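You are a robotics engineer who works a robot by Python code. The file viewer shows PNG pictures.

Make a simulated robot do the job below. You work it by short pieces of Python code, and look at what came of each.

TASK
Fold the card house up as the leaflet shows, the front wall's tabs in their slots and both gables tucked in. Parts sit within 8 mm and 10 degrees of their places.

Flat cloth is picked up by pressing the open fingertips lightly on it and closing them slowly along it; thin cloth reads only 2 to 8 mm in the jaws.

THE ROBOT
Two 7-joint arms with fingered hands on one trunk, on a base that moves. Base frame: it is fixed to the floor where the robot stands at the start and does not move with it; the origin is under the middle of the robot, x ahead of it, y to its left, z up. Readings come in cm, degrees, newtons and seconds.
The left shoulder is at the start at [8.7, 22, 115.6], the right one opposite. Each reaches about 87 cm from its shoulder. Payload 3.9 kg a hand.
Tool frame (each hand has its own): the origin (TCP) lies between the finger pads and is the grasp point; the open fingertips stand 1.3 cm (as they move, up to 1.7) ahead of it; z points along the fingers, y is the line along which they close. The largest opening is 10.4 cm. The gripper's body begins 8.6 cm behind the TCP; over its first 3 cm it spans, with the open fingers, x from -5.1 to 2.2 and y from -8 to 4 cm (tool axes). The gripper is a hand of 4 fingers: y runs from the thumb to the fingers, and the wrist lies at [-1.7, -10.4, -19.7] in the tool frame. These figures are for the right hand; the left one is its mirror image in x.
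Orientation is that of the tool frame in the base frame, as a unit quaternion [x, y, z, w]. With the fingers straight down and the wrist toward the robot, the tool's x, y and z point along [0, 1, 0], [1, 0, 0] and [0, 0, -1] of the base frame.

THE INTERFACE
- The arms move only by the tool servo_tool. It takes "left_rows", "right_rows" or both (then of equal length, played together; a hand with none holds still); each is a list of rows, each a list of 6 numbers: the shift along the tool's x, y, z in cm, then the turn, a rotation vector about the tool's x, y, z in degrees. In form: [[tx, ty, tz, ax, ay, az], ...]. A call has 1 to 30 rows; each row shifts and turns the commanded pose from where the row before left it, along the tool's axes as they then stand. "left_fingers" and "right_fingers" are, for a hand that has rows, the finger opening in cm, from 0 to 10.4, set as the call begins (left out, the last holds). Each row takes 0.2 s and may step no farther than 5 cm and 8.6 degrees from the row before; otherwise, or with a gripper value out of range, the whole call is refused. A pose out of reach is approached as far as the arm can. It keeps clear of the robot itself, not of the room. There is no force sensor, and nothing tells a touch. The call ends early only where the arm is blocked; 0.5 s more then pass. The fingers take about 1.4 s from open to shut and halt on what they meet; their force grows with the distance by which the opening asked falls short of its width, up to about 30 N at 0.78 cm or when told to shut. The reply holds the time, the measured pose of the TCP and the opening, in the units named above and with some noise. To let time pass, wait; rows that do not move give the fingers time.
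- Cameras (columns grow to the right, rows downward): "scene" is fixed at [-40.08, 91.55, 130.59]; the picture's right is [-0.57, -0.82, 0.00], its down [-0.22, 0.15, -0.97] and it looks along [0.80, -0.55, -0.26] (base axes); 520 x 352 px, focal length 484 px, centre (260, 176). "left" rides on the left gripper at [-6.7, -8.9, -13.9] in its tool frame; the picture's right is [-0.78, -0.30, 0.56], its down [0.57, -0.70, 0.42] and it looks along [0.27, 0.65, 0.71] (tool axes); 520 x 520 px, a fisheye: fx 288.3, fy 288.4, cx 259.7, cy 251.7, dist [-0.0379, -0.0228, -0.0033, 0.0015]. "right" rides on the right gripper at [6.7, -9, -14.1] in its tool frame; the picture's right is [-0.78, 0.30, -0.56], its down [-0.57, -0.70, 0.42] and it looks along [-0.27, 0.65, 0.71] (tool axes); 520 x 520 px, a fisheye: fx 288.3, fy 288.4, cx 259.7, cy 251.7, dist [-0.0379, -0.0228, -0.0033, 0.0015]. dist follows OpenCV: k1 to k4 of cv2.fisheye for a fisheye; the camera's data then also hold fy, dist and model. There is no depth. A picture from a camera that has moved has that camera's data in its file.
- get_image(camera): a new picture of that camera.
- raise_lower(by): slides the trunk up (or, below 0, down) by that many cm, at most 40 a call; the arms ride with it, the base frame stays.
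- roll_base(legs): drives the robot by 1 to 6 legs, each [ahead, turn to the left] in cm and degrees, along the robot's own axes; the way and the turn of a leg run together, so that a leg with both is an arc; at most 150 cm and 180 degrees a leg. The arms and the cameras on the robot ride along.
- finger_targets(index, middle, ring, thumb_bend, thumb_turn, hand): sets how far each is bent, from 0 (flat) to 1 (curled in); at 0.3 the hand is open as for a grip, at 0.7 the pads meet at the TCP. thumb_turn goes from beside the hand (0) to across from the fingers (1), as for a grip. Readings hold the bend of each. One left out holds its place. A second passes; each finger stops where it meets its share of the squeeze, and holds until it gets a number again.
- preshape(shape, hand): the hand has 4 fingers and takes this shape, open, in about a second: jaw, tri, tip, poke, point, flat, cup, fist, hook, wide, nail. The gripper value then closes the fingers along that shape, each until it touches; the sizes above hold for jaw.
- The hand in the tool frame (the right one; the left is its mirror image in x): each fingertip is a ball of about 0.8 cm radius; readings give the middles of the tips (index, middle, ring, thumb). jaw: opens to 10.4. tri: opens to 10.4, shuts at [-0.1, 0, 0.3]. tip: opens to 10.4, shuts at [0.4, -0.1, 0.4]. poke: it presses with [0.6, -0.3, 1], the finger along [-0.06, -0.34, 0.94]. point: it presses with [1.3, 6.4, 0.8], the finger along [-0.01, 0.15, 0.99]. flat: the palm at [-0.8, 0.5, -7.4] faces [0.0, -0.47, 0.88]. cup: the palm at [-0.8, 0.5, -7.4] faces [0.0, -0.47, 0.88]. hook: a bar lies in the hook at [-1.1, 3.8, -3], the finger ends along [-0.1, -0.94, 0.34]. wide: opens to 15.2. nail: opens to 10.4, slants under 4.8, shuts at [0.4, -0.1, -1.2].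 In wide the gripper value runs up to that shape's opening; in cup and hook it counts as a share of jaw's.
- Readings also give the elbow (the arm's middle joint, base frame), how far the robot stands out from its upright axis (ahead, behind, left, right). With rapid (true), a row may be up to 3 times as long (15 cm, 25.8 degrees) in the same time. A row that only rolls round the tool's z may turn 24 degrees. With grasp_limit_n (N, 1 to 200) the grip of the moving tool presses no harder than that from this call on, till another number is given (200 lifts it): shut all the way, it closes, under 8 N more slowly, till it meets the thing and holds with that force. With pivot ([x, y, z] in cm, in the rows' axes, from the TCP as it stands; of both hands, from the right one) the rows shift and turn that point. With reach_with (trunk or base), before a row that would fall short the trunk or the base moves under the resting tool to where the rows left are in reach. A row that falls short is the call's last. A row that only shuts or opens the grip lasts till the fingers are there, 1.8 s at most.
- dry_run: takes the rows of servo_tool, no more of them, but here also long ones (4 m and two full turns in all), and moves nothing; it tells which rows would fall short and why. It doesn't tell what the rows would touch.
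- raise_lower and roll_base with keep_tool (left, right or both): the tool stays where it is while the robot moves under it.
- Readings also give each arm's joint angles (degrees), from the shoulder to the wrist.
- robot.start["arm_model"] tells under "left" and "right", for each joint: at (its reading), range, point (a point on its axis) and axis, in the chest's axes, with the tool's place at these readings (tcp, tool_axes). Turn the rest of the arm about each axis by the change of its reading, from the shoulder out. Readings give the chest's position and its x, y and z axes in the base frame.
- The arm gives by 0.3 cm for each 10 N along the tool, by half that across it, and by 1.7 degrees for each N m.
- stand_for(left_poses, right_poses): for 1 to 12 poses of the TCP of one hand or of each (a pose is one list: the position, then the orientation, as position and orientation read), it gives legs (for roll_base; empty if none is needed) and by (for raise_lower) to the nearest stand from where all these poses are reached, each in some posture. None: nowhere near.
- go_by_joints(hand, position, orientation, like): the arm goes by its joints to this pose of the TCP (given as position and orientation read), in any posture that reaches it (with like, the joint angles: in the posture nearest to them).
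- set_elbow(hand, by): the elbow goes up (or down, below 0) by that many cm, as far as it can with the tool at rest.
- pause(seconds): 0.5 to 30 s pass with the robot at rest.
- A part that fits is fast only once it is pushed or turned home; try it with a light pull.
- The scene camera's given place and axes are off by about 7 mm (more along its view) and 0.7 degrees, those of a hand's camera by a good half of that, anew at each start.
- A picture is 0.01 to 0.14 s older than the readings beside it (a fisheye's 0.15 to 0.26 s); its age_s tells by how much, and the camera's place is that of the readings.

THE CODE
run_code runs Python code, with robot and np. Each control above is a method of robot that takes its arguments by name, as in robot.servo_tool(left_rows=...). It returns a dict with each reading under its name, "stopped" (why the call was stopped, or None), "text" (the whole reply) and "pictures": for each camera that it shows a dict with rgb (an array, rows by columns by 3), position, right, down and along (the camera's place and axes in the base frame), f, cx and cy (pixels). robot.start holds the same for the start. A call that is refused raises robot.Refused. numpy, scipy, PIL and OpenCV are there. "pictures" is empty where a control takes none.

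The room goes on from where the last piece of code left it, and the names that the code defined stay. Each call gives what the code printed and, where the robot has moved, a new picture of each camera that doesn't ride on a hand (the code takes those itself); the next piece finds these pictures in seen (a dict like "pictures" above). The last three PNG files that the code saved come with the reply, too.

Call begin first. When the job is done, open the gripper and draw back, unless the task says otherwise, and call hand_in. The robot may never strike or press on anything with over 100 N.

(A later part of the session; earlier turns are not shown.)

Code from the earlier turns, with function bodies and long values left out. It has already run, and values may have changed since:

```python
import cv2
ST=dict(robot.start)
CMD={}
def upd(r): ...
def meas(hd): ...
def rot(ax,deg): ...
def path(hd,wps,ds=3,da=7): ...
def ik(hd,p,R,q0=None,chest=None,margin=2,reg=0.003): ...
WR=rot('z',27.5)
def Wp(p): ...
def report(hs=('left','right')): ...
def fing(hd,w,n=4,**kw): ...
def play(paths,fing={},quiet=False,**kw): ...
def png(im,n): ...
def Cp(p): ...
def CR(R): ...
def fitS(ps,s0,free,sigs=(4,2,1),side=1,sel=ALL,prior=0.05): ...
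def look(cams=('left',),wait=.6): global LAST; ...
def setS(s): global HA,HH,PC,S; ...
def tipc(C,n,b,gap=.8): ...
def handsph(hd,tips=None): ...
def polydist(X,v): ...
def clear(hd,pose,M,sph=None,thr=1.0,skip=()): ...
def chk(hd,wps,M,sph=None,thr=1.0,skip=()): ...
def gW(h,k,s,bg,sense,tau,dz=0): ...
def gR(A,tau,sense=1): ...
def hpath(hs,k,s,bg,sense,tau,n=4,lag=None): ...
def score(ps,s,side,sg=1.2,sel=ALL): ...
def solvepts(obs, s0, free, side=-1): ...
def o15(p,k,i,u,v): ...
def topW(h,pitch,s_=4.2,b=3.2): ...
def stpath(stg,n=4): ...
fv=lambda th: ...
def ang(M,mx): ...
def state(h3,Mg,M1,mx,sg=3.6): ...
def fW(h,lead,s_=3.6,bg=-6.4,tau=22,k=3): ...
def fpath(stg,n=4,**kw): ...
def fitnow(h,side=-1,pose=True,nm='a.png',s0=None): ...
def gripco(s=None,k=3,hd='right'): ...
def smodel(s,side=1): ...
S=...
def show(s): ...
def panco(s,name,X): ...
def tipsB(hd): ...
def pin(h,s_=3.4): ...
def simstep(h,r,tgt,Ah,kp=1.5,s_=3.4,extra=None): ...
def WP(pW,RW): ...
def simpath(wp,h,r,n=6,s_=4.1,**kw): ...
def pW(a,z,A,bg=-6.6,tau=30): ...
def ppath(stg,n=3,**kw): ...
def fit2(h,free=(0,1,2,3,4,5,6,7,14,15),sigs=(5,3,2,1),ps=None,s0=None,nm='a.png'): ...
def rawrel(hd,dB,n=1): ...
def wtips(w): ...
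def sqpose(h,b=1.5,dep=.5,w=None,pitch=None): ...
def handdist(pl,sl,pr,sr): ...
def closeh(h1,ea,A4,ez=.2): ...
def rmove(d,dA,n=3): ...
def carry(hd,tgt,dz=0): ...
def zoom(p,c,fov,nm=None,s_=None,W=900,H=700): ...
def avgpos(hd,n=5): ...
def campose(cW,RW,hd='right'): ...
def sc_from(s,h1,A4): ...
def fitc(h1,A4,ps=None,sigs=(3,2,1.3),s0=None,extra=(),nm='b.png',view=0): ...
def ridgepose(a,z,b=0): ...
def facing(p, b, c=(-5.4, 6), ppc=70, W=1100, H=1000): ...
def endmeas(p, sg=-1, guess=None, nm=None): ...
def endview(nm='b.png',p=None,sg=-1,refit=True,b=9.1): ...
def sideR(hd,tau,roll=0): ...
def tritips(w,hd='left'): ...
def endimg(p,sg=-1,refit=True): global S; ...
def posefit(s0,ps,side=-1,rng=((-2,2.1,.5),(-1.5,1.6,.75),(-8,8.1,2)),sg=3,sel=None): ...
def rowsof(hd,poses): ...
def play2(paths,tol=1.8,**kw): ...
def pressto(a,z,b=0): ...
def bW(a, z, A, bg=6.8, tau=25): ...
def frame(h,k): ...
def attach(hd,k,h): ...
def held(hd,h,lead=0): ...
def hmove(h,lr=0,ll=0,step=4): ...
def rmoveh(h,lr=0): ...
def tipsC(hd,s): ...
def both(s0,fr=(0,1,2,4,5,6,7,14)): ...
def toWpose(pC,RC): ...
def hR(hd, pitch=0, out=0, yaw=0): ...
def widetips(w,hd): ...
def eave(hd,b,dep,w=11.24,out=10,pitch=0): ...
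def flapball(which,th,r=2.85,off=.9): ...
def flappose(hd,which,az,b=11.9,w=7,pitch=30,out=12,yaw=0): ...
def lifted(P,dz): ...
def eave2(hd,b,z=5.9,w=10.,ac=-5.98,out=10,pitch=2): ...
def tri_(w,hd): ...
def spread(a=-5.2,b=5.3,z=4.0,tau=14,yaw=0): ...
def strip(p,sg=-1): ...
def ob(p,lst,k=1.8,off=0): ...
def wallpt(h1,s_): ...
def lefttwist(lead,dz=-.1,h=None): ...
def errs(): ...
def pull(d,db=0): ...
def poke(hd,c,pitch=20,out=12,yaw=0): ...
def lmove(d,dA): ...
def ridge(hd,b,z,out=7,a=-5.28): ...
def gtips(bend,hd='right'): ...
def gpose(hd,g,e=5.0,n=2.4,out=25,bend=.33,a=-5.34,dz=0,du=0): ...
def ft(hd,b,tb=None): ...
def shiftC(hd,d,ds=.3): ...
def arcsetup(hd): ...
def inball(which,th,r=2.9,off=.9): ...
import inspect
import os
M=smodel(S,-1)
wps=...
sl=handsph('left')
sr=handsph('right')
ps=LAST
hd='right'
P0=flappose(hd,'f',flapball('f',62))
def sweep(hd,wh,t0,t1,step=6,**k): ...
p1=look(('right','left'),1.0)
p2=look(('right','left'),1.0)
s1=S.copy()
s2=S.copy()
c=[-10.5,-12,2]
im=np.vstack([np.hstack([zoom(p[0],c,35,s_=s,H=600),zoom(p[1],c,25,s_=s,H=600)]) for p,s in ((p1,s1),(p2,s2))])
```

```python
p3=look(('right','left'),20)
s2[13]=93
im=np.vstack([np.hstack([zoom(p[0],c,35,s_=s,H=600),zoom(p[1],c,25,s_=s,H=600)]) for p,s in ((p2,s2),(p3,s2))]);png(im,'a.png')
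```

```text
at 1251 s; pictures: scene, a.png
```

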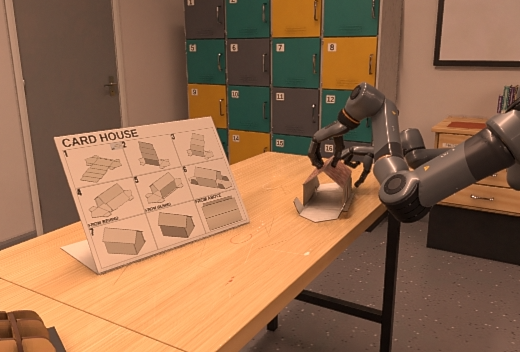

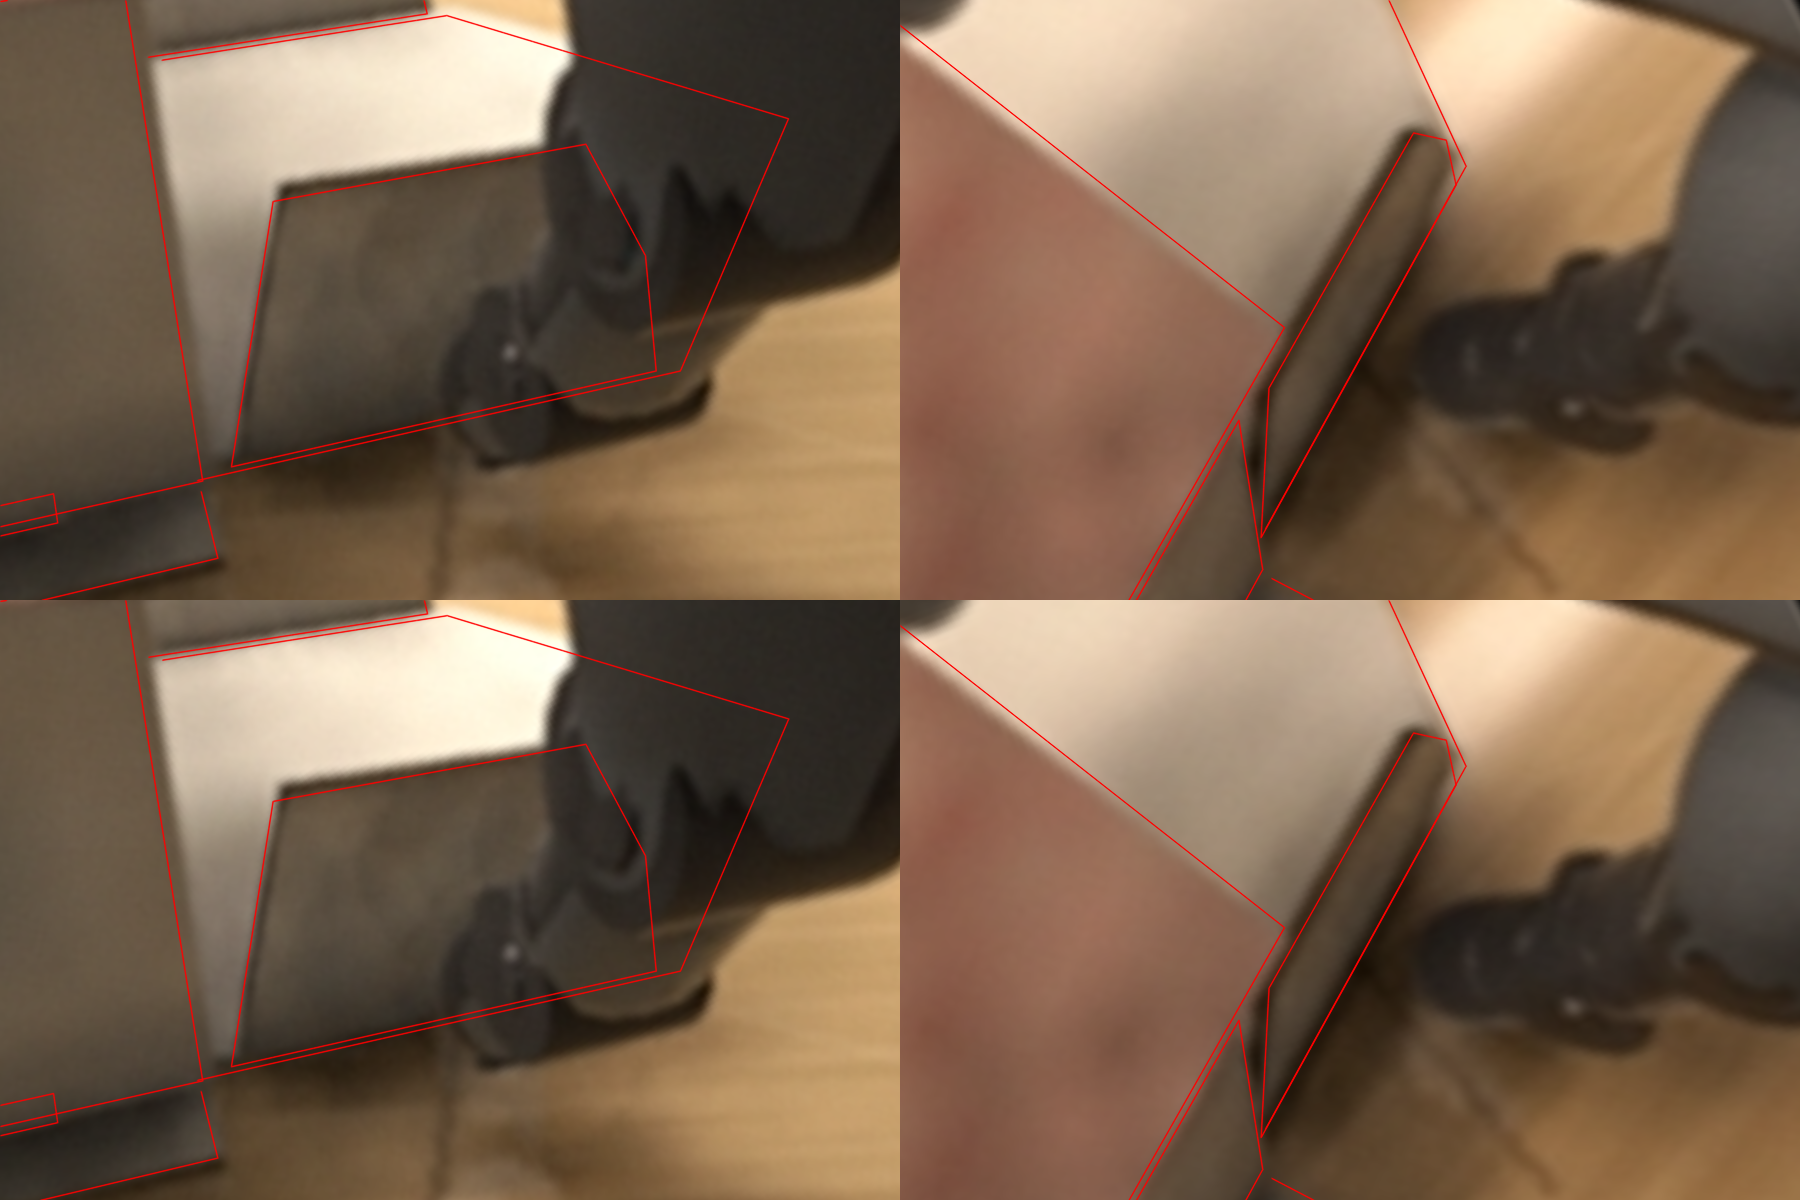

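```python
S[13]=93.5
hd='right'
play({hd:path(hd,[lifted(CMD[hd],4)],ds=1.5)},quiet=True)
def gframe(hd,g):
    sg=1 if hd=='left' else -1;t=np.radians(g)
    return np.array([0,sg*8.55,.17]),np.array([1.,0,0]),np.array([0,sg*np.cos(t),np.sin(t)]),np.array([0,-sg*np.sin(t),np.cos(t)])
def pinchpose(hd,g,th,L,e=5.0,r=1.9,tho=None,c=(.4,-.1,.4),wh='b'):
    o,ea,ee,en=gframe(hd,g);t=np.radians(th);to=np.radians(th if tho is None else tho);s=1 if wh=='b' else -1;a0=-.1 if wh=='b' else -10.58
    d=s*ea*np.cos(t)+en*np.sin(t);do=s*ea*np.cos(to)+en*np.sin(to);m=s*ea*np.sin(to)-en*np.cos(to);K=np.radians(L+g)
    y=s*m;z=-(do*np.cos(K)+ee*np.sin(K));R=np.c_[np.cross(y,z),y,z];c=np.array(c,float)*([-1,1,1] if hd=='left' else 1)
    return toWpose(o+a0*ea+e*ee+r*d-R@c,R)
Pp=pinchpose(hd,0,88,35,tho=94)
Ph=(Pp[0]-Pp[1][:,2]*7,Pp[1])
M=smodel(S,-1);chk(hd,[lifted(Ph,1)],M)
upd(robot.preshape(shape='tip',hand='right'))
fing(hd,3,6);print(np.round(ST['right_fingertips'],2));TP3=np.array(ST['right_fingertips'])
fing(hd,0,6,grasp_limit_n=8);print(np.round(ST['right_fingertips'],2),ST['right_grip_width']);TP0=np.array(ST['right_fingertips'])
fing(hd,3,6)
chk(hd,[lifted(Ph,1),Ph,Pp],M)
sp=handsph(hd,TP0)
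for g in (0,20,35,45,50,55,60):
    s=S.copy();s[9]=g;s[12]=98;P=pinchpose(hd,g,98,35)
    print(g,clear(hd,P,smodel(s,-1),sp,thr=.8),ik(hd,*P,ST['right_joint angles'])[0].round(),handdist(CMD['left'],handsph('left'),P,sp))
```

```text
clear {} ikerr 0.0 [ 41.  55. -32.  92.  82. -50.  27.]
[[ 0.93  2.21  0.41]
 [-1.17 -0.32 -4.54]
 [-3.01 -0.76 -5.27]
 [ 0.   -2.34  0.36]]
[[ 0.69  0.27  0.37]
 [-1.14 -0.28 -5.55]
 [-2.99 -0.78 -6.22]
 [-0.06 -0.74  0.14]] 0.0
clear {'indextip-flapRb': 0.4, 'thumbtip-gableR': 0.9} ikerr 0.0 [ 38.  49. -38.  91.  74. -44.  29.]
0 {'index-flapRb': 0.3, 'indextip-flapRb': -0.6, 'thumbtip-flapRb': -0.1} [ 31.  42. -27.  93.  67. -47.  25.] (np.float64(12.6), 'cam', 'cam')
20 {'index-flapRb': 0.4, 'indextip-flapRb': -0.6, 'thumbtip-flapRb': -0.1} [ 32.  41. -25.  93.  68. -51.  23.] (np.float64(11.3), 'cam', 'cam')
35 {'thumbtip-gableR': 0.7, 'index-flapRb': 0.4, 'indextip-flapRb': -0.6, 'thumbtip-flapRb': -0.1} [ 34.  39. -25.  92.  69. -54.  22.] (np.float64(10.2), 'cam', 'cam')
45 {'index-roof1': 0.6, 'thumb-gableR': 0.5, 'thumbtip-gableR': 0.6, 'index-flapRb': 0.5, 'indextip-flapRb': -0.6, 'thumbtip-flapRb': -0.1} [ 35.  39. -25.  92.  69. -56.  22.] (np.float64(9.4), 'cam', 'cam')
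50 {'indextip-back': 0.7, 'index-roof1': 0.2, 'thumb-gableR': 0.3, 'thumbtip-gableR': 0.6, 'index-flapRb': 0.5, 'indextip-flapRb': -0.6, 'thumbtip-flapRb': -0.1} [ 36.  38. -25.  92.  69. -57.  22.] (np.float64(9.0), 'cam', 'cam')
55 {'index-back': 0.8, 'indextip-back': 0.3, 'index-roof1': -0.2, 'thumb-gableR': -0.0, 'thumbtip-gableR': 0.6, 'index-flapRb': 0.4, 'indextip-flapRb': -0.6, 'thumbtip-flapRb': -0.1} [ 36.  38. -25.  92.  69. -58.  23.] (np.float64(8.7), 'cam', 'cam')
60 {'index-back': 0.3, 'indextip-back': -0.1, 'index-roof1': -0.4, 'indextip-roof1': 0.8, 'thumb-gableR': -0.5, 'thumbtip-gableR': 0.6, 'index-flapRb': 0.4, 'indextip-flapRb': -0.6, 'thumbtip-flapRb': -0.1} [ 37.  37. -25.  91.  69. -59.  23.] (np.float64(8.3), 'cam', 'cam')
at 1260 s; pictures: scene
```

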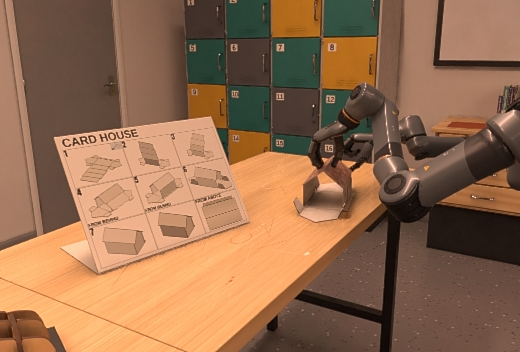

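```python
cc=(.4,-.1,.35)
Pp=pinchpose(hd,0,84,35,e=5.1,r=1.85,tho=94,c=cc)
Ph=(Pp[0]-Pp[1][:,2]*6,Pp[1])
play({hd:path(hd,[lifted(Ph,1),Ph],ds=2)},quiet=True)
play({hd:path(hd,[Pp],ds=.8)},quiet=True)
p1=look(('right','left'));report();print(tipsC(hd,S).round(2))
c=[0,-12.5,2]
im=np.hstack([zoom(p1[0],c,40,s_=S),zoom(p1[1],c,30,s_=S)]);png(im,'a.png')
```

```text
left W [-7.12 -0.49 11.72] err [-0.2  -0.08  0.58] 0.4deg w 2.05 q [47, 20, -41, 106, 18, -101, 69] t 1264.7
right W [  1.04 -14.46   1.89] err [ 0.09 -0.18 -0.18] 0.2deg w 2.88 q [45, 55, -49, 90, 81, -36, 31] t 1264.7
[[  2.43 -13.38   2.23]
 [ -0.37 -17.9    4.98]
 [ -0.63 -20.     4.57]
 [ -2.17 -14.19   1.52]]
at 1265 s; pictures: scene, a.png
```

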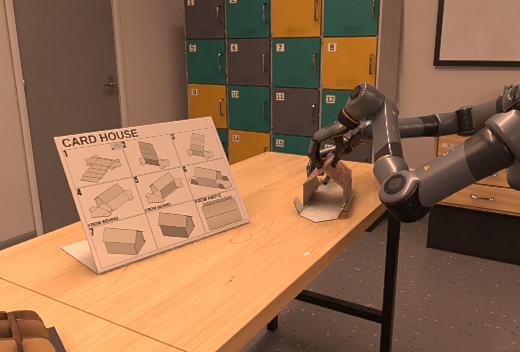

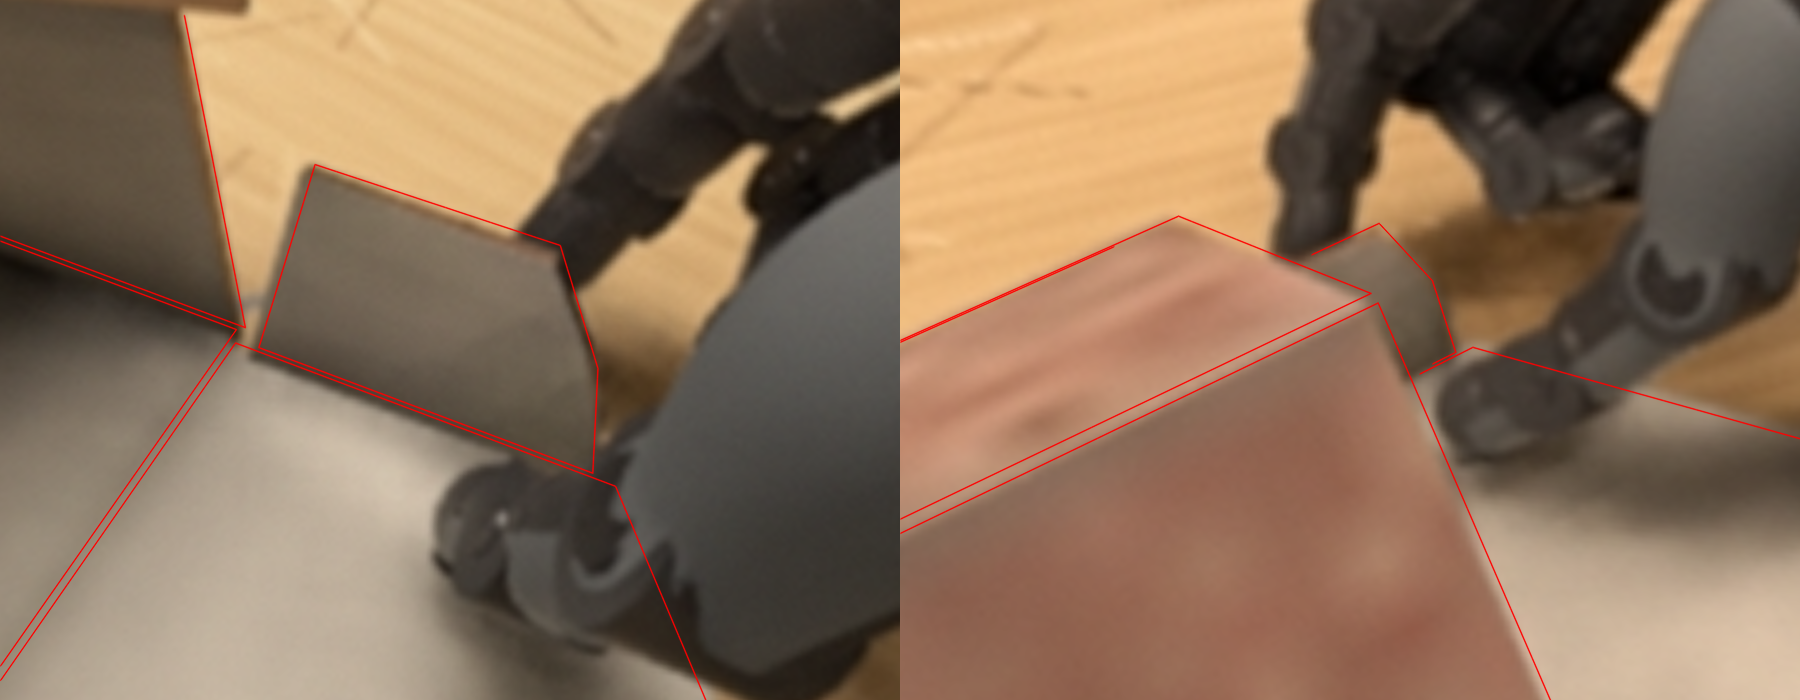

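```python
shiftC(hd,[0,.3,.15])
fing(hd,0,8,grasp_limit_n=8)
p1=look(('right','left'));report();print(tipsC(hd,S).round(2),np.round(ST['right_fingertips'],2))
s=S.copy();s[12]=86
im=np.hstack([zoom(p1[0],c,40,s_=s),zoom(p1[1],c,30,s_=s)]);png(im,'a.png')
```

```text
left W [-7.03 -0.32 11.57] err [-0.11  0.08  0.43] 0.4deg w 1.94 q [47, 20, -41, 106, 18, -101, 69] t 1269.0
right W [  1.   -14.14   2.  ] err [ 0.11 -0.16 -0.22] 0.1deg w 0.05 q [45, 55, -49, 91, 80, -36, 32] t 1269.0
[[  0.85 -13.22   2.11]
 [ -0.24 -18.24   6.02]
 [ -0.51 -20.15   5.48]
 [ -0.68 -13.92   1.67]] [[ 0.72  0.59  0.42]
 [-1.12 -0.23 -5.72]
 [-2.98 -0.54 -6.38]
 [-0.04 -0.97  0.29]]
at 1269 s; pictures: scene, a.png
```

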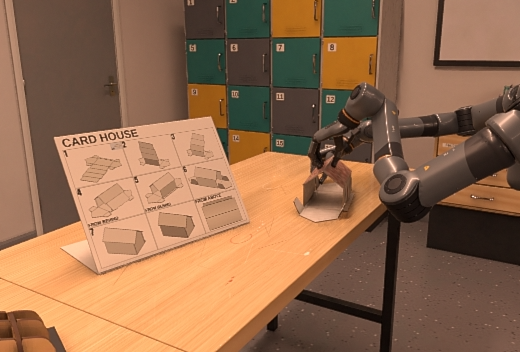

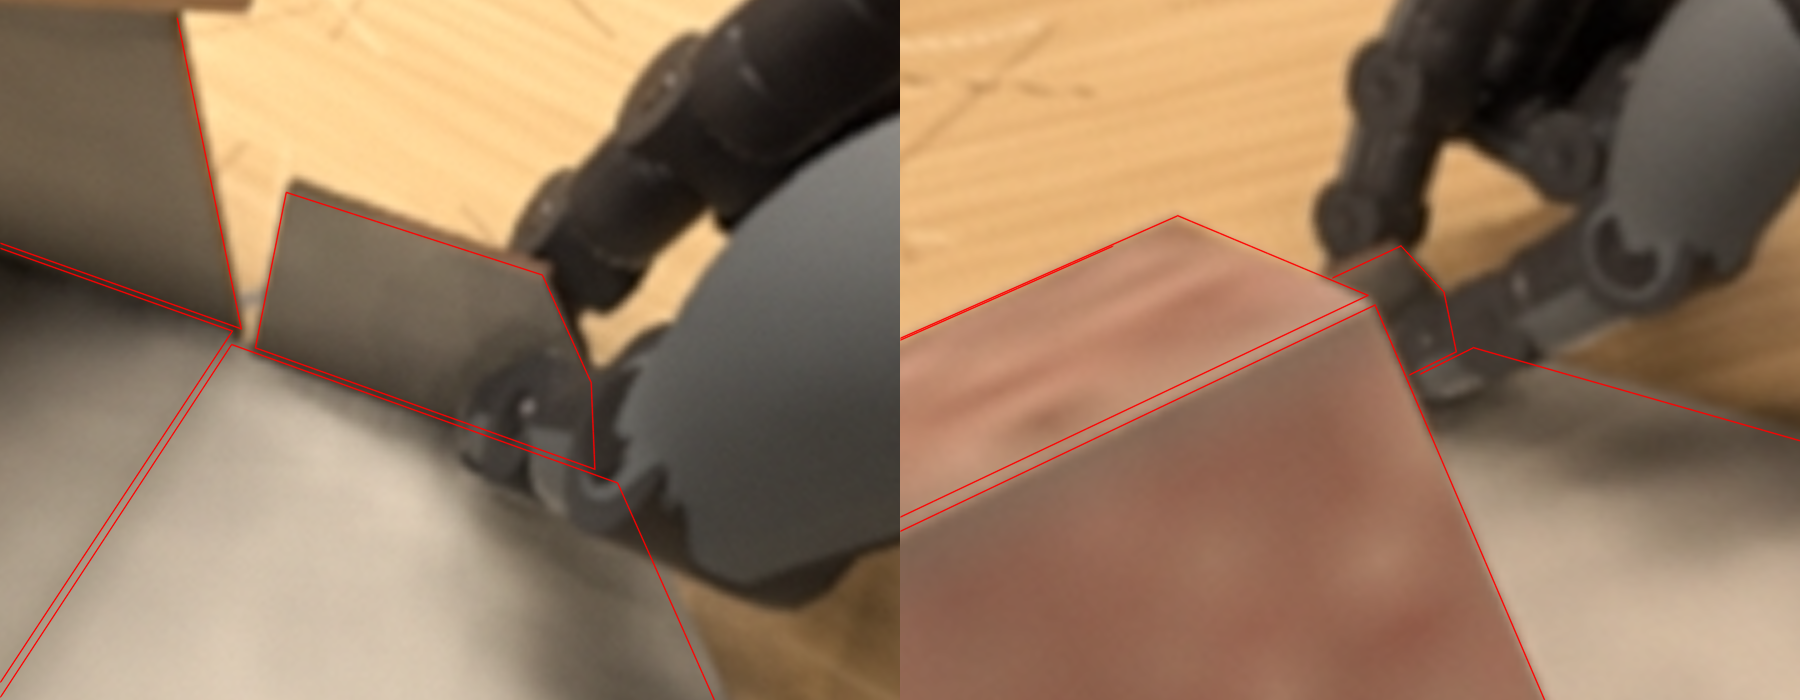

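```python
def rotabout(P,oC,axC,ang):
    A=WR@CR(np.eye(3));o=Wp(Cp(oC));Q=rot(A@np.array(axC,float),ang);return (o+Q@(P[0]-o),Q@P[1])
print(rot(np.array([0,1.,0]),-10)@np.array([0,0,1.]))
P=CMD[hd]
play({hd:path(hd,[rotabout(P,[-.1,0,.17],[0,1,0],-t) for t in (4,8,11,14)],ds=1)},quiet=True)
p1=look(('right','left'));report();print(tipsC(hd,S).round(2),np.round(ST['right_fingertips'],2))
s=S.copy();s[12]=98
im=np.hstack([zoom(p1[0],c,40,s_=s),zoom(p1[1],c,30,s_=s)]);png(im,'a.png')
```

```text
[-0.17  0.    0.98]
left W [-7.   -0.31 11.58] err [-0.09  0.09  0.44] 0.4deg w 1.84 q [47, 20, -41, 106, 18, -101, 69] t 1270.7
right W [  0.49 -14.16   2.1 ] err [ 0.09 -0.08 -0.13] 0.2deg w 0.05 q [37, 58, -49, 97, 71, -20, 32] t 1270.7
[[  0.3  -13.14   2.35]
 [ -1.71 -18.17   5.88]
 [ -1.83 -20.07   5.29]
 [ -1.08 -13.84   1.55]] [[ 0.72  0.59  0.42]
 [-1.12 -0.23 -5.72]
 [-2.98 -0.54 -6.38]
 [-0.04 -0.97  0.29]]
at 1271 s; pictures: scene, a.png
```

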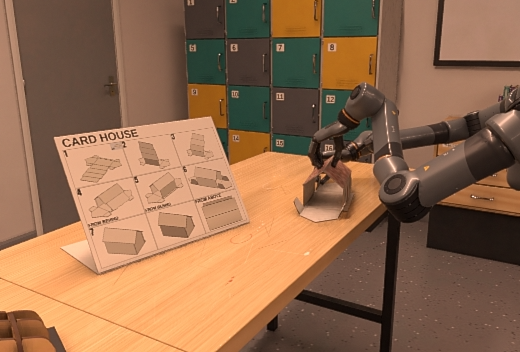

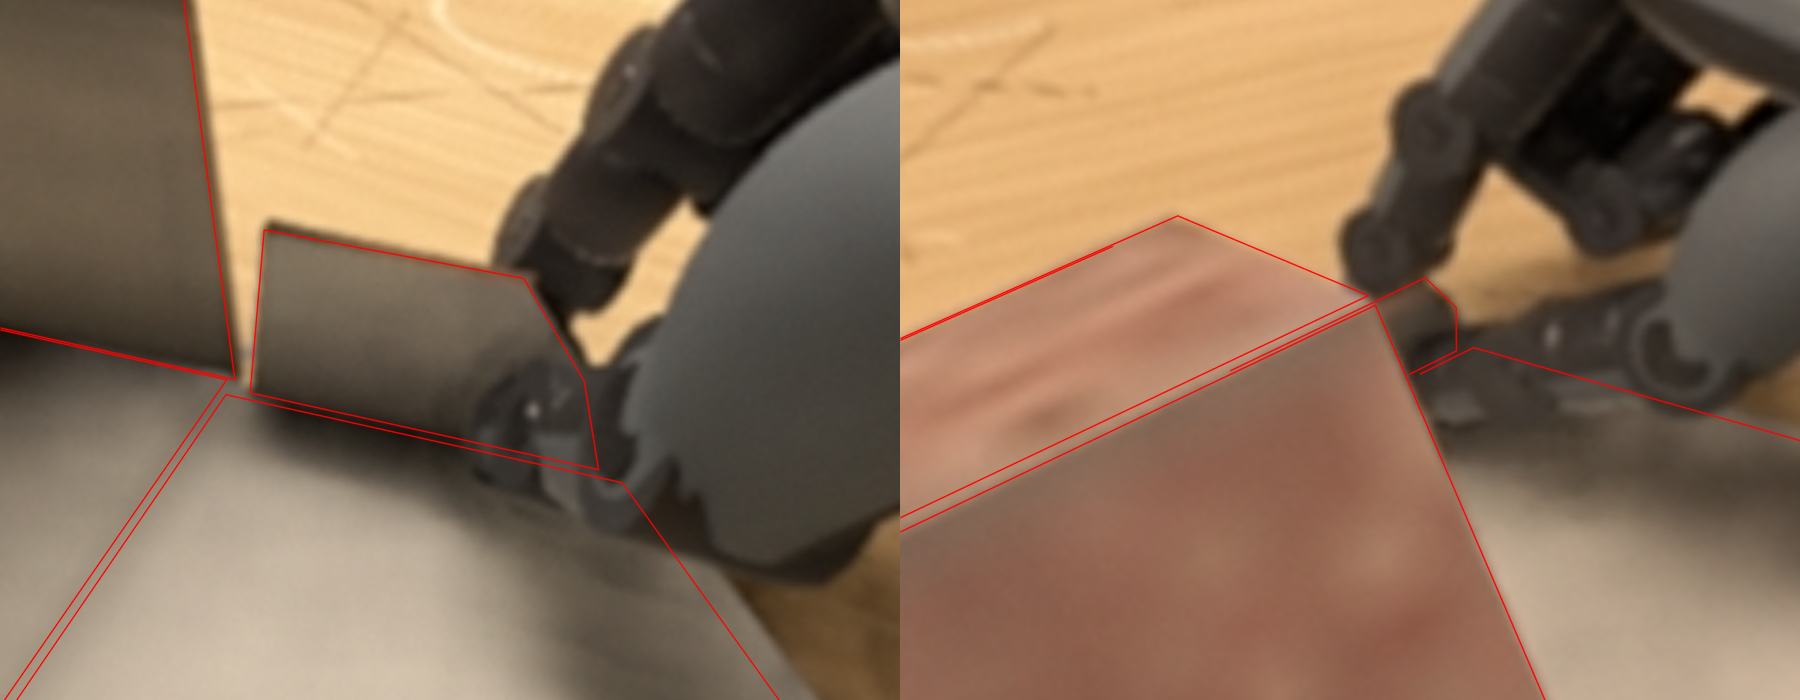

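```python
FA=arcsetup(hd)
def arc(g0,g1,l0=0,l1=0,step=3):
    n=int(np.ceil(abs(g1-g0)/step));wps=[FA(g,l) for g,l in zip(np.linspace(g0,g1,n+1)[1:],np.linspace(l0,l1,n+1)[1:])]
    play({hd:path(hd,wps,ds=1)},quiet=True)
def gview(s,nm='a.png',c=(-4,-11,3),fov=(70,45)):
    global p1
    p1=look(('right','left') if hd=='right' else ('left','right'));report();print(tipsC(hd,S).round(2)[[0,3]],np.round(ST[hd+'_fingertips'],2)[[0,3]])
    c=np.array(c,float)*([1,-1,1] if hd=='left' else 1)
    png(np.hstack([zoom(p1[0],c,fov[0],s_=s),zoom(p1[1],c,fov[1],s_=s)]),nm)
arc(0,14)
s=S.copy();s[12]=98;s[9]=14
gview(s)
```

```text
left W [-6.96 -0.3  11.53] err [-0.05  0.11  0.39] 0.4deg w 2.1 q [47, 20, -41, 106, 18, -101, 69] t 1272.9
right W [  0.5  -13.51   3.12] err [ 0.21 -0.03 -0.23] 0.3deg w 0.05 q [37, 58, -48, 98, 68, -21, 34] t 1272.9
[[  0.42 -12.5    3.36]
 [ -0.89 -13.37   2.62]] [[ 0.72  0.59  0.42]
 [-0.16 -0.89  0.18]]
at 1273 s; pictures: scene, a.png
```

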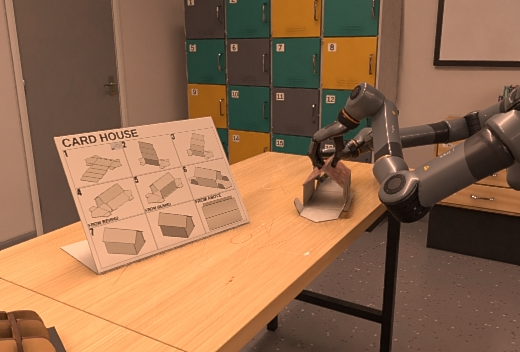

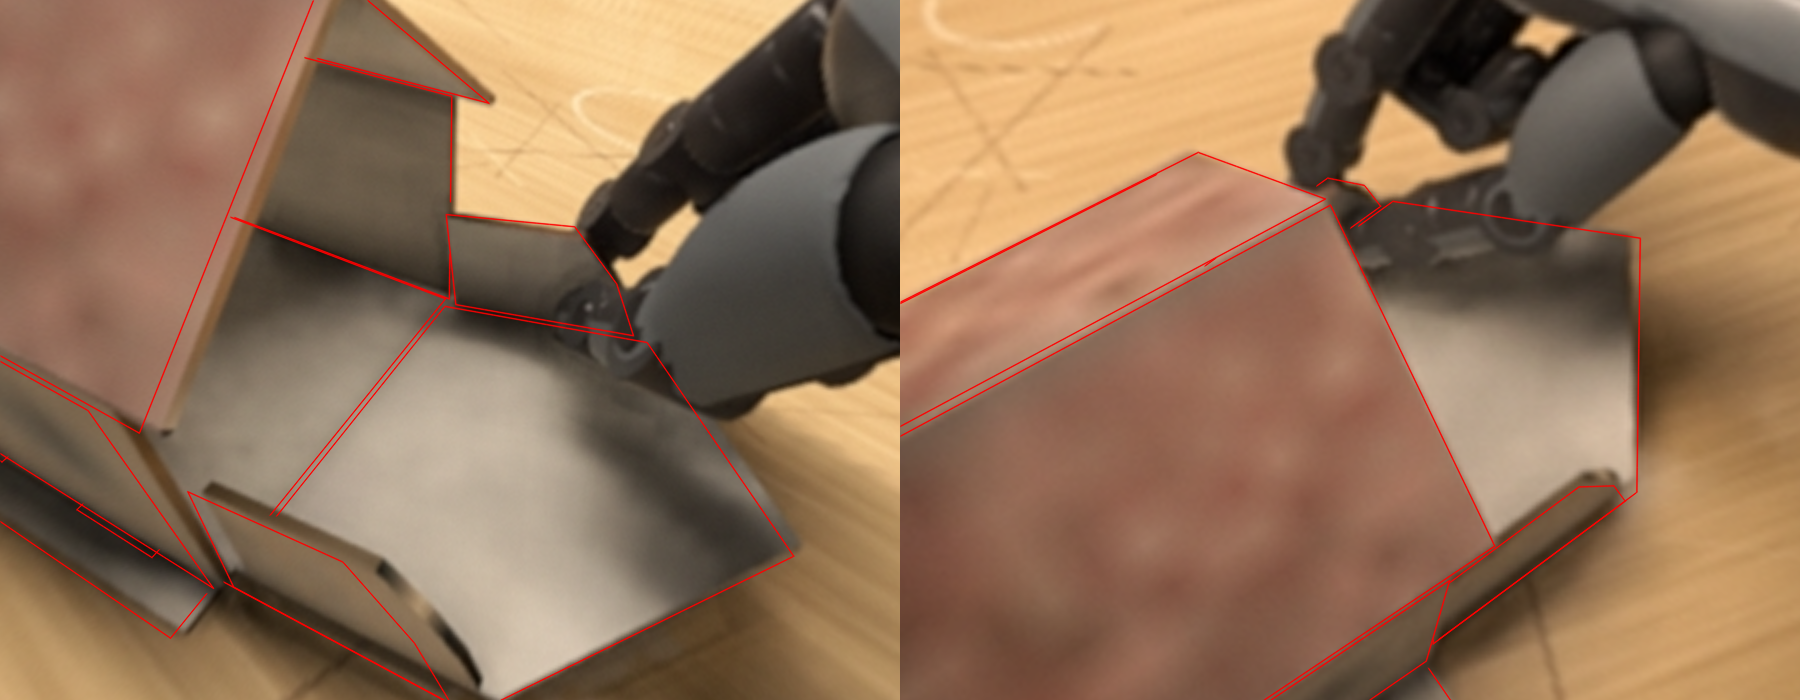

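```python
arc(14,30,0,-2,step=2)
s[9]=28
gview(s)
```

```text
left W [-6.97 -0.36 11.65] err [-0.06  0.04  0.51] 0.5deg w 2.03 q [47, 20, -41, 106, 18, -101, 69] t 1275.5
right W [  0.31 -12.68   4.15] err [ 0.21 -0.18 -0.27] 0.3deg w 0.0 q [37, 56, -46, 100, 61, -24, 40] t 1275.5
[[  0.4  -11.65   4.37]
 [ -0.74 -12.43   3.62]] [[ 0.72  0.59  0.42]
 [-0.12 -0.73  0.3 ]]
at 1276 s; pictures: scene, a.png
```

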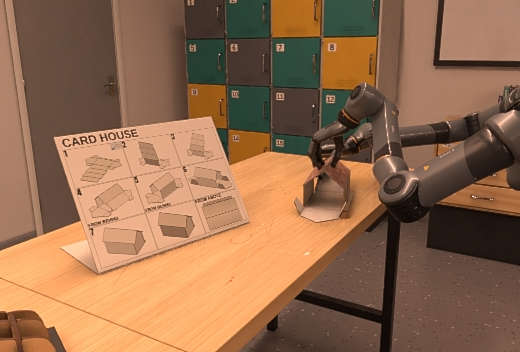

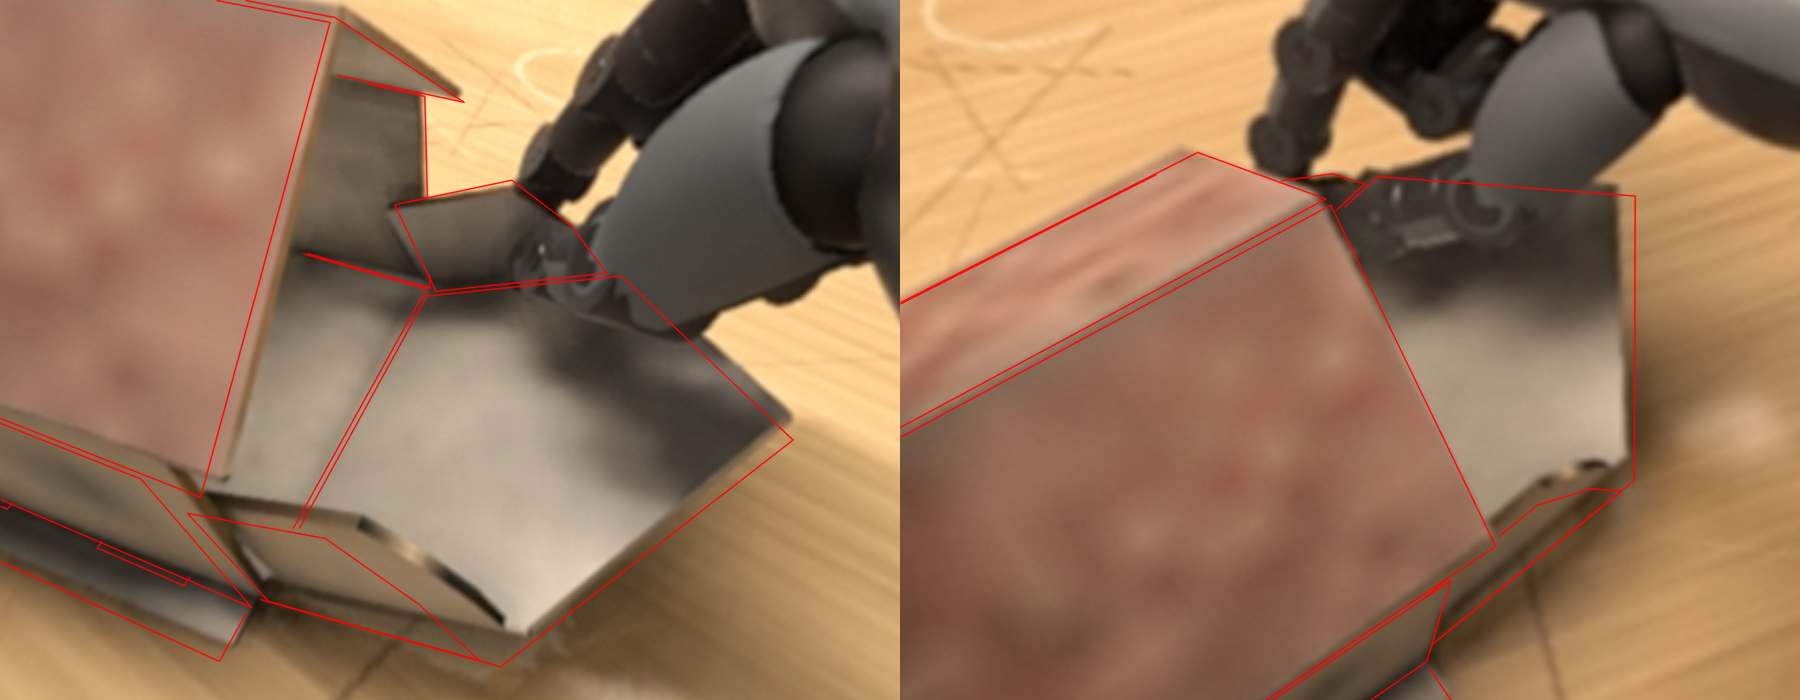

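```python
arc(30,46,-2,-4,step=2)
s[9]=44
gview(s)
s2=fitS(p1,s,[0,1,2,9],side=-1);show(s2)
print(clear(hd,meas(hd),smodel(s2,-1),thr=.8))
```

```text
left W [-6.99 -0.34 11.65] err [-0.07  0.06  0.51] 0.5deg w 2.0 q [47, 20, -41, 106, 18, -101, 69] t 1278.2
right W [  0.   -11.39   5.05] err [ 0.13 -0.13 -0.12] 0.2deg w 0.0 q [37, 55, -46, 102, 55, -27, 44] t 1278.2
[[  0.33 -10.32   5.24]
 [ -0.81 -11.12   4.52]] [[ 0.72  0.59  0.42]
 [-0.12 -0.73  0.3 ]]
pose [-1.9  -0.1  13.24  0.28] h [88.8 52.3 77.8 51.4] A [ 88.8 141.1 218.9 270.3] g [ 3. 42.] fl [69. 68. 98. 94.] tilt [0. 0.]
{'index-roof1': 0.7, 'thumb-gableR': 0.5, 'thumbtip-gableR': 0.6, 'index-flapRb': 0.2, 'indextip-flapRb': -0.7, 'thumbtip-flapRb': 0.3}
at 1278 s; pictures: scene, a.png
```

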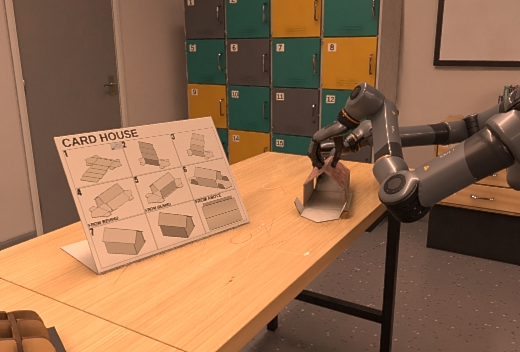

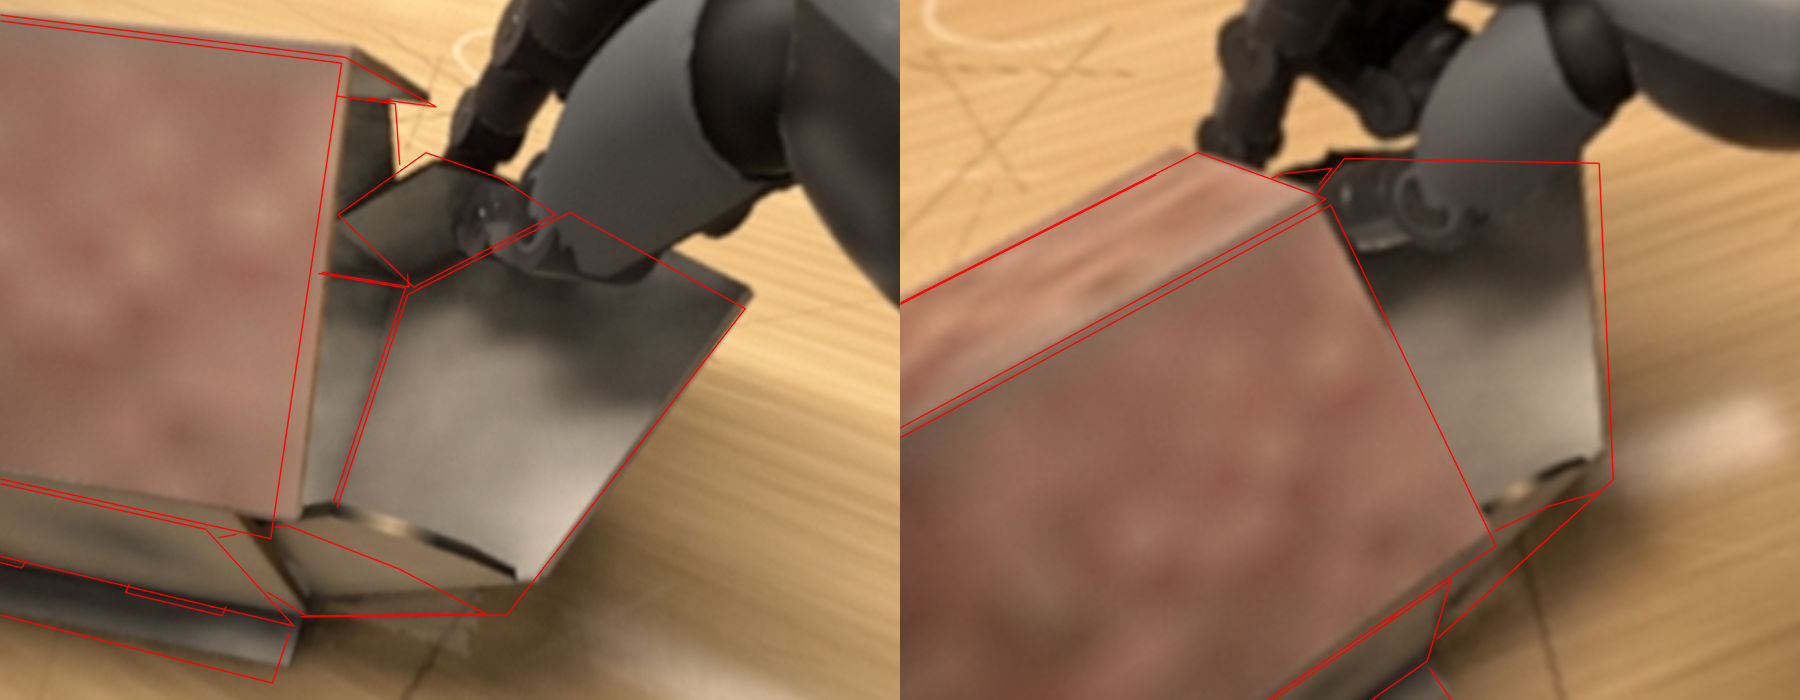

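```python
setS(s2.copy())
FA=arcsetup(hd)
off=meas(hd)[0]-CMD[hd][0]
sp=handsph(hd)
for dg in (6,10,14,18):
    for l in (-6,-3,0,3):
        s=S.copy();s[9]=42.5+dg;P=FA(dg,l);r=clear(hd,(P[0]+off,P[1]),smodel(s,-1),sp,thr=.7,skip=('flapRb',));print(dg,l,r)
png(np.hstack([zoom(p1[0],[0,-10,6],35,s_=S),zoom(p1[1],[-1,-11,7],25,s_=S)]),'a.png')
```

```text
pose [-1.9  -0.1  13.24  0.28] h [88.8 52.3 77.8 51.4] A [ 88.8 141.1 218.9 270.3] g [ 3. 42.] fl [69. 68. 98. 94.] tilt [0. 0.]
6 -6 {'index-roof1': -0.1, 'thumb-gableR': 0.5, 'thumbtip-gableR': 0.6}
6 -3 {'index-roof1': -0.0, 'thumb-gableR': 0.4, 'thumbtip-gableR': 0.6}
6 0 {'index-roof1': 0.1, 'thumb-gableR': 0.3, 'thumbtip-gableR': 0.6}
6 3 {'index-roof1': 0.2, 'middle-gableR': 0.6, 'thumb-gableR': 0.3, 'thumbtip-gableR': 0.6}
10 -6 {'index-back': 0.6, 'indextip-back': 0.4, 'index-roof1': -0.5, 'thumb-gableR': 0.4, 'thumbtip-gableR': 0.6}
10 -3 {'indextip-back': 0.4, 'index-roof1': -0.4, 'thumb-gableR': 0.3, 'thumbtip-gableR': 0.6}
10 0 {'indextip-back': 0.4, 'index-roof1': -0.3, 'middle-gableR': 0.6, 'thumb-gableR': 0.2, 'thumbtip-gableR': 0.6}
10 3 {'indextip-back': 0.4, 'index-roof1': -0.1, 'middle-gableR': 0.4, 'thumb-gableR': 0.1, 'thumbtip-gableR': 0.6}
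14 -6 {'index-back': 0.3, 'indextip-back': 0.1, 'index-roof1': -0.8, 'middle-gableR': 0.7, 'thumb-gableR': 0.3, 'thumbtip-gableR': 0.6}
14 -3 {'index-back': 0.4, 'indextip-back': 0.1, 'index-roof1': -0.7, 'middle-gableR': 0.5, 'thumb-gableR': 0.2, 'thumbtip-gableR': 0.6}
14 0 {'index-back': 0.5, 'indextip-back': 0.1, 'index-roof1': -0.6, 'middle-gableR': 0.3, 'thumb-gableR': 0.0, 'thumbtip-gableR': 0.6}
14 3 {'index-back': 0.6, 'indextip-back': 0.1, 'index-roof1': -0.5, 'middle-gableR': 0.2, 'thumb-gableR': -0.2, 'thumbtip-gableR': 0.6}
18 -6 {'index-back': -0.1, 'indextip-back': -0.2, 'index-roof1': -0.9, 'middle-gableR': 0.4, 'thumb-gableR': 0.2, 'thumbtip-gableR': 0.6}
18 -3 {'index-back': 0.0, 'indextip-back': -0.2, 'index-roof1': -0.9, 'middle-gableR': 0.3, 'thumb-gableR': -0.1, 'thumbtip-gableR': 0.6}
18 0 {'index-back': 0.1, 'indextip-back': -0.1, 'index-roof1': -0.9, 'middle-gableR': 0.1, 'thumb-gableR': -0.3, 'thumbtip-gableR': 0.6}
18 3 {'index-back': 0.2, 'indextip-back': -0.1, 'index-roof1': -0.8, 'middle-gableR': -0.0, 'middletip-gableR': 0.6, 'thumb-gableR': -0.6, 'thumbtip-gableR': 0.6}
at 1278 s; pictures: a.png
```

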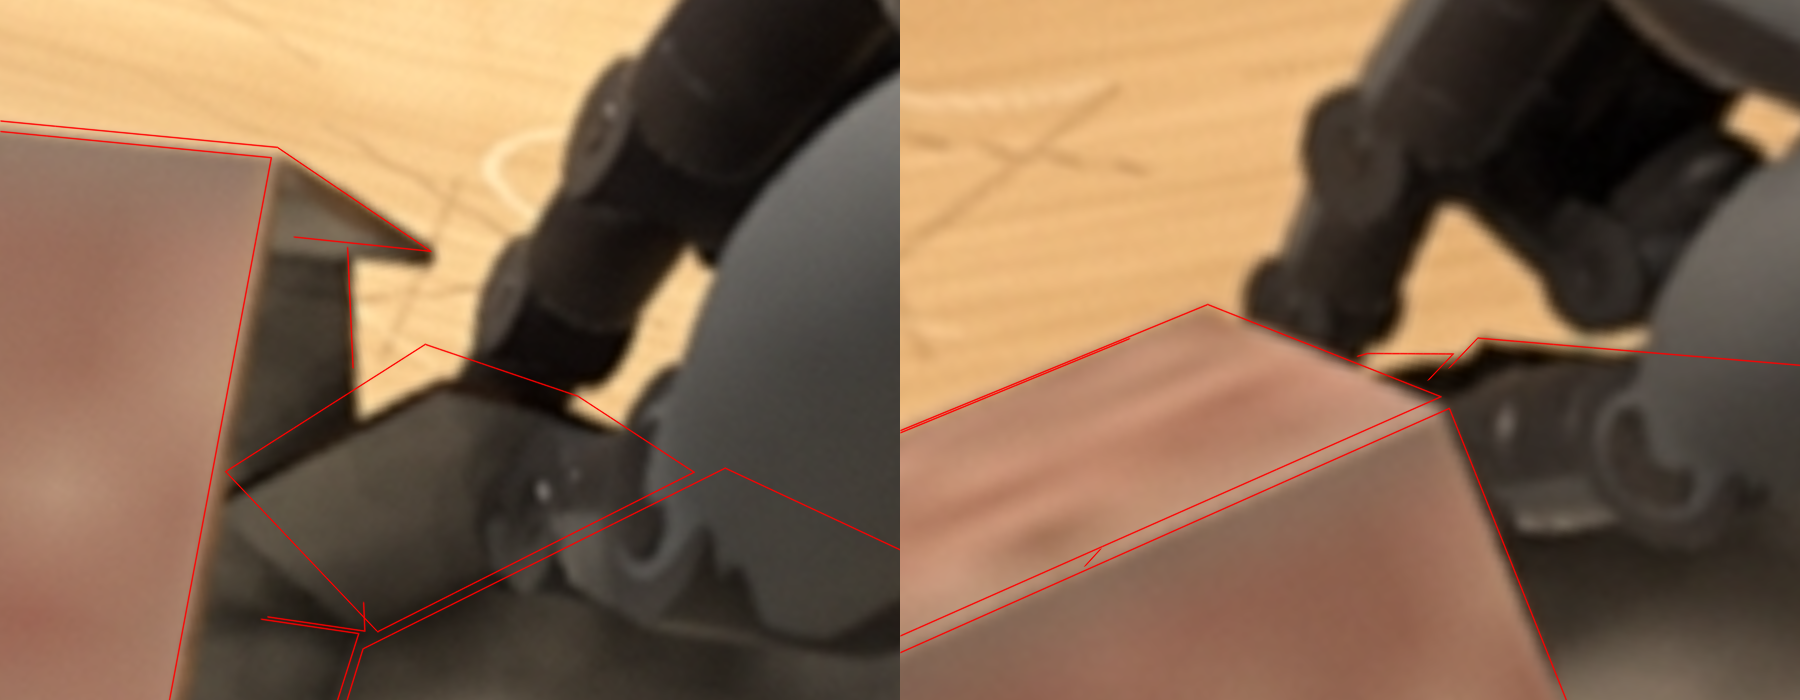

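```python
T=tipsC(hd,S);cC=(T[0]+T[3])/2
o,ea,ee,en=gframe(hd,43)
P=CMD[hd];P2=rotabout(P,cC,ee,-10)
print((WR@CR(np.eye(3))).T@P[1][:,2],(WR@CR(np.eye(3))).T@P2[1][:,2])
A=WR@CR(np.eye(3))
P2=(P2[0]+A@np.array([.2,0,0]),P2[1])
old=CMD[hd];CMD[hd]=P2;F2=arcsetup(hd);CMD[hd]=old
for dg in (0,6,8,10,12):
    for l in (0,3):
        s=S.copy();s[9]=42.5+dg;P=F2(dg,l);r=clear(hd,(P[0]+off,P[1]),smodel(s,-1),sp,thr=.7,skip=('flapRb',));print(dg,l,r)
```

```text
[ 0.28  0.51 -0.82] [ 0.23  0.48 -0.85]
0 0 {'thumbtip-gableR': 0.7}
0 3 {'thumbtip-gableR': 0.7}
6 0 {'index-roof1': 0.3, 'ring-gableR': 0.7, 'thumbtip-gableR': 0.7}
6 3 {'index-roof1': 0.4, 'ring-gableR': 0.7, 'thumbtip-gableR': 0.7}
8 0 {'indextip-back': 0.6, 'index-roof1': 0.1, 'ring-gableR': 0.7, 'thumbtip-gableR': 0.7}
8 3 {'indextip-back': 0.6, 'index-roof1': 0.2, 'middle-gableR': 0.7, 'ring-gableR': 0.7, 'thumbtip-gableR': 0.7}
10 0 {'indextip-back': 0.4, 'index-roof1': -0.1, 'ring-gableR': 0.7, 'thumbtip-gableR': 0.7}
10 3 {'indextip-back': 0.4, 'index-roof1': 0.0, 'middle-gableR': 0.6, 'thumbtip-gableR': 0.7}
12 0 {'indextip-back': 0.2, 'index-roof1': -0.2, 'middle-gableR': 0.6, 'ring-gableR': 0.7, 'thumbtip-gableR': 0.7}
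12 3 {'indextip-back': 0.2, 'index-roof1': -0.1, 'middle-gableR': 0.5, 'thumb-gableR': 0.7, 'thumbtip-gableR': 0.7}
at 1278 s; pictures: none, as the robot has not moved
```

```python
FA=F2
play({hd:path(hd,[FA(0,0)],ds=.3,da=3)},quiet=True)
arc(0,10,0,6,step=1.5)
s=S.copy();s[9]=52;s[12]=102
gview(s,c=(-2,-10,6),fov=(55,35))
s2=fitS(p1,s,[0,1,2,9],side=-1);show(s2)
print(clear(hd,meas(hd),smodel(s2,-1),thr=.8))
```

```text
left W [-7.01 -0.36 11.64] err [-0.09  0.05  0.5 ] 0.5deg w 2.03 q [47, 20, -41, 106, 18, -101, 69] t 1282.1
right W [  0.02 -10.46   5.14] err [ 0.15 -0.1  -0.31] 0.5deg w 0.14 q [36, 52, -43, 101, 52, -36, 55] t 1282.1
[[  0.1   -9.8    5.35]
 [ -1.1  -10.38   4.75]] [[ 0.73  0.5   0.37]
 [-0.13 -0.68  0.25]]
pose [-1.84  0.01 13.24  0.28] h [88.8 52.3 77.8 51.4] A [ 88.8 141.1 218.9 270.3] g [ 3. 49.] fl [ 69.  68. 102.  94.] tilt [0. 0.]
{'indextip-back': 0.5, 'index-roof1': 0.2, 'middle-gableR': 0.5, 'ring-gableR': 0.5, 'thumbtip-gableR': 0.8, 'index-flapRb': 0.4, 'indextip-flapRb': -0.3, 'thumbtip-flapRb': -0.0}
at 1282 s; pictures: scene, a.png
```

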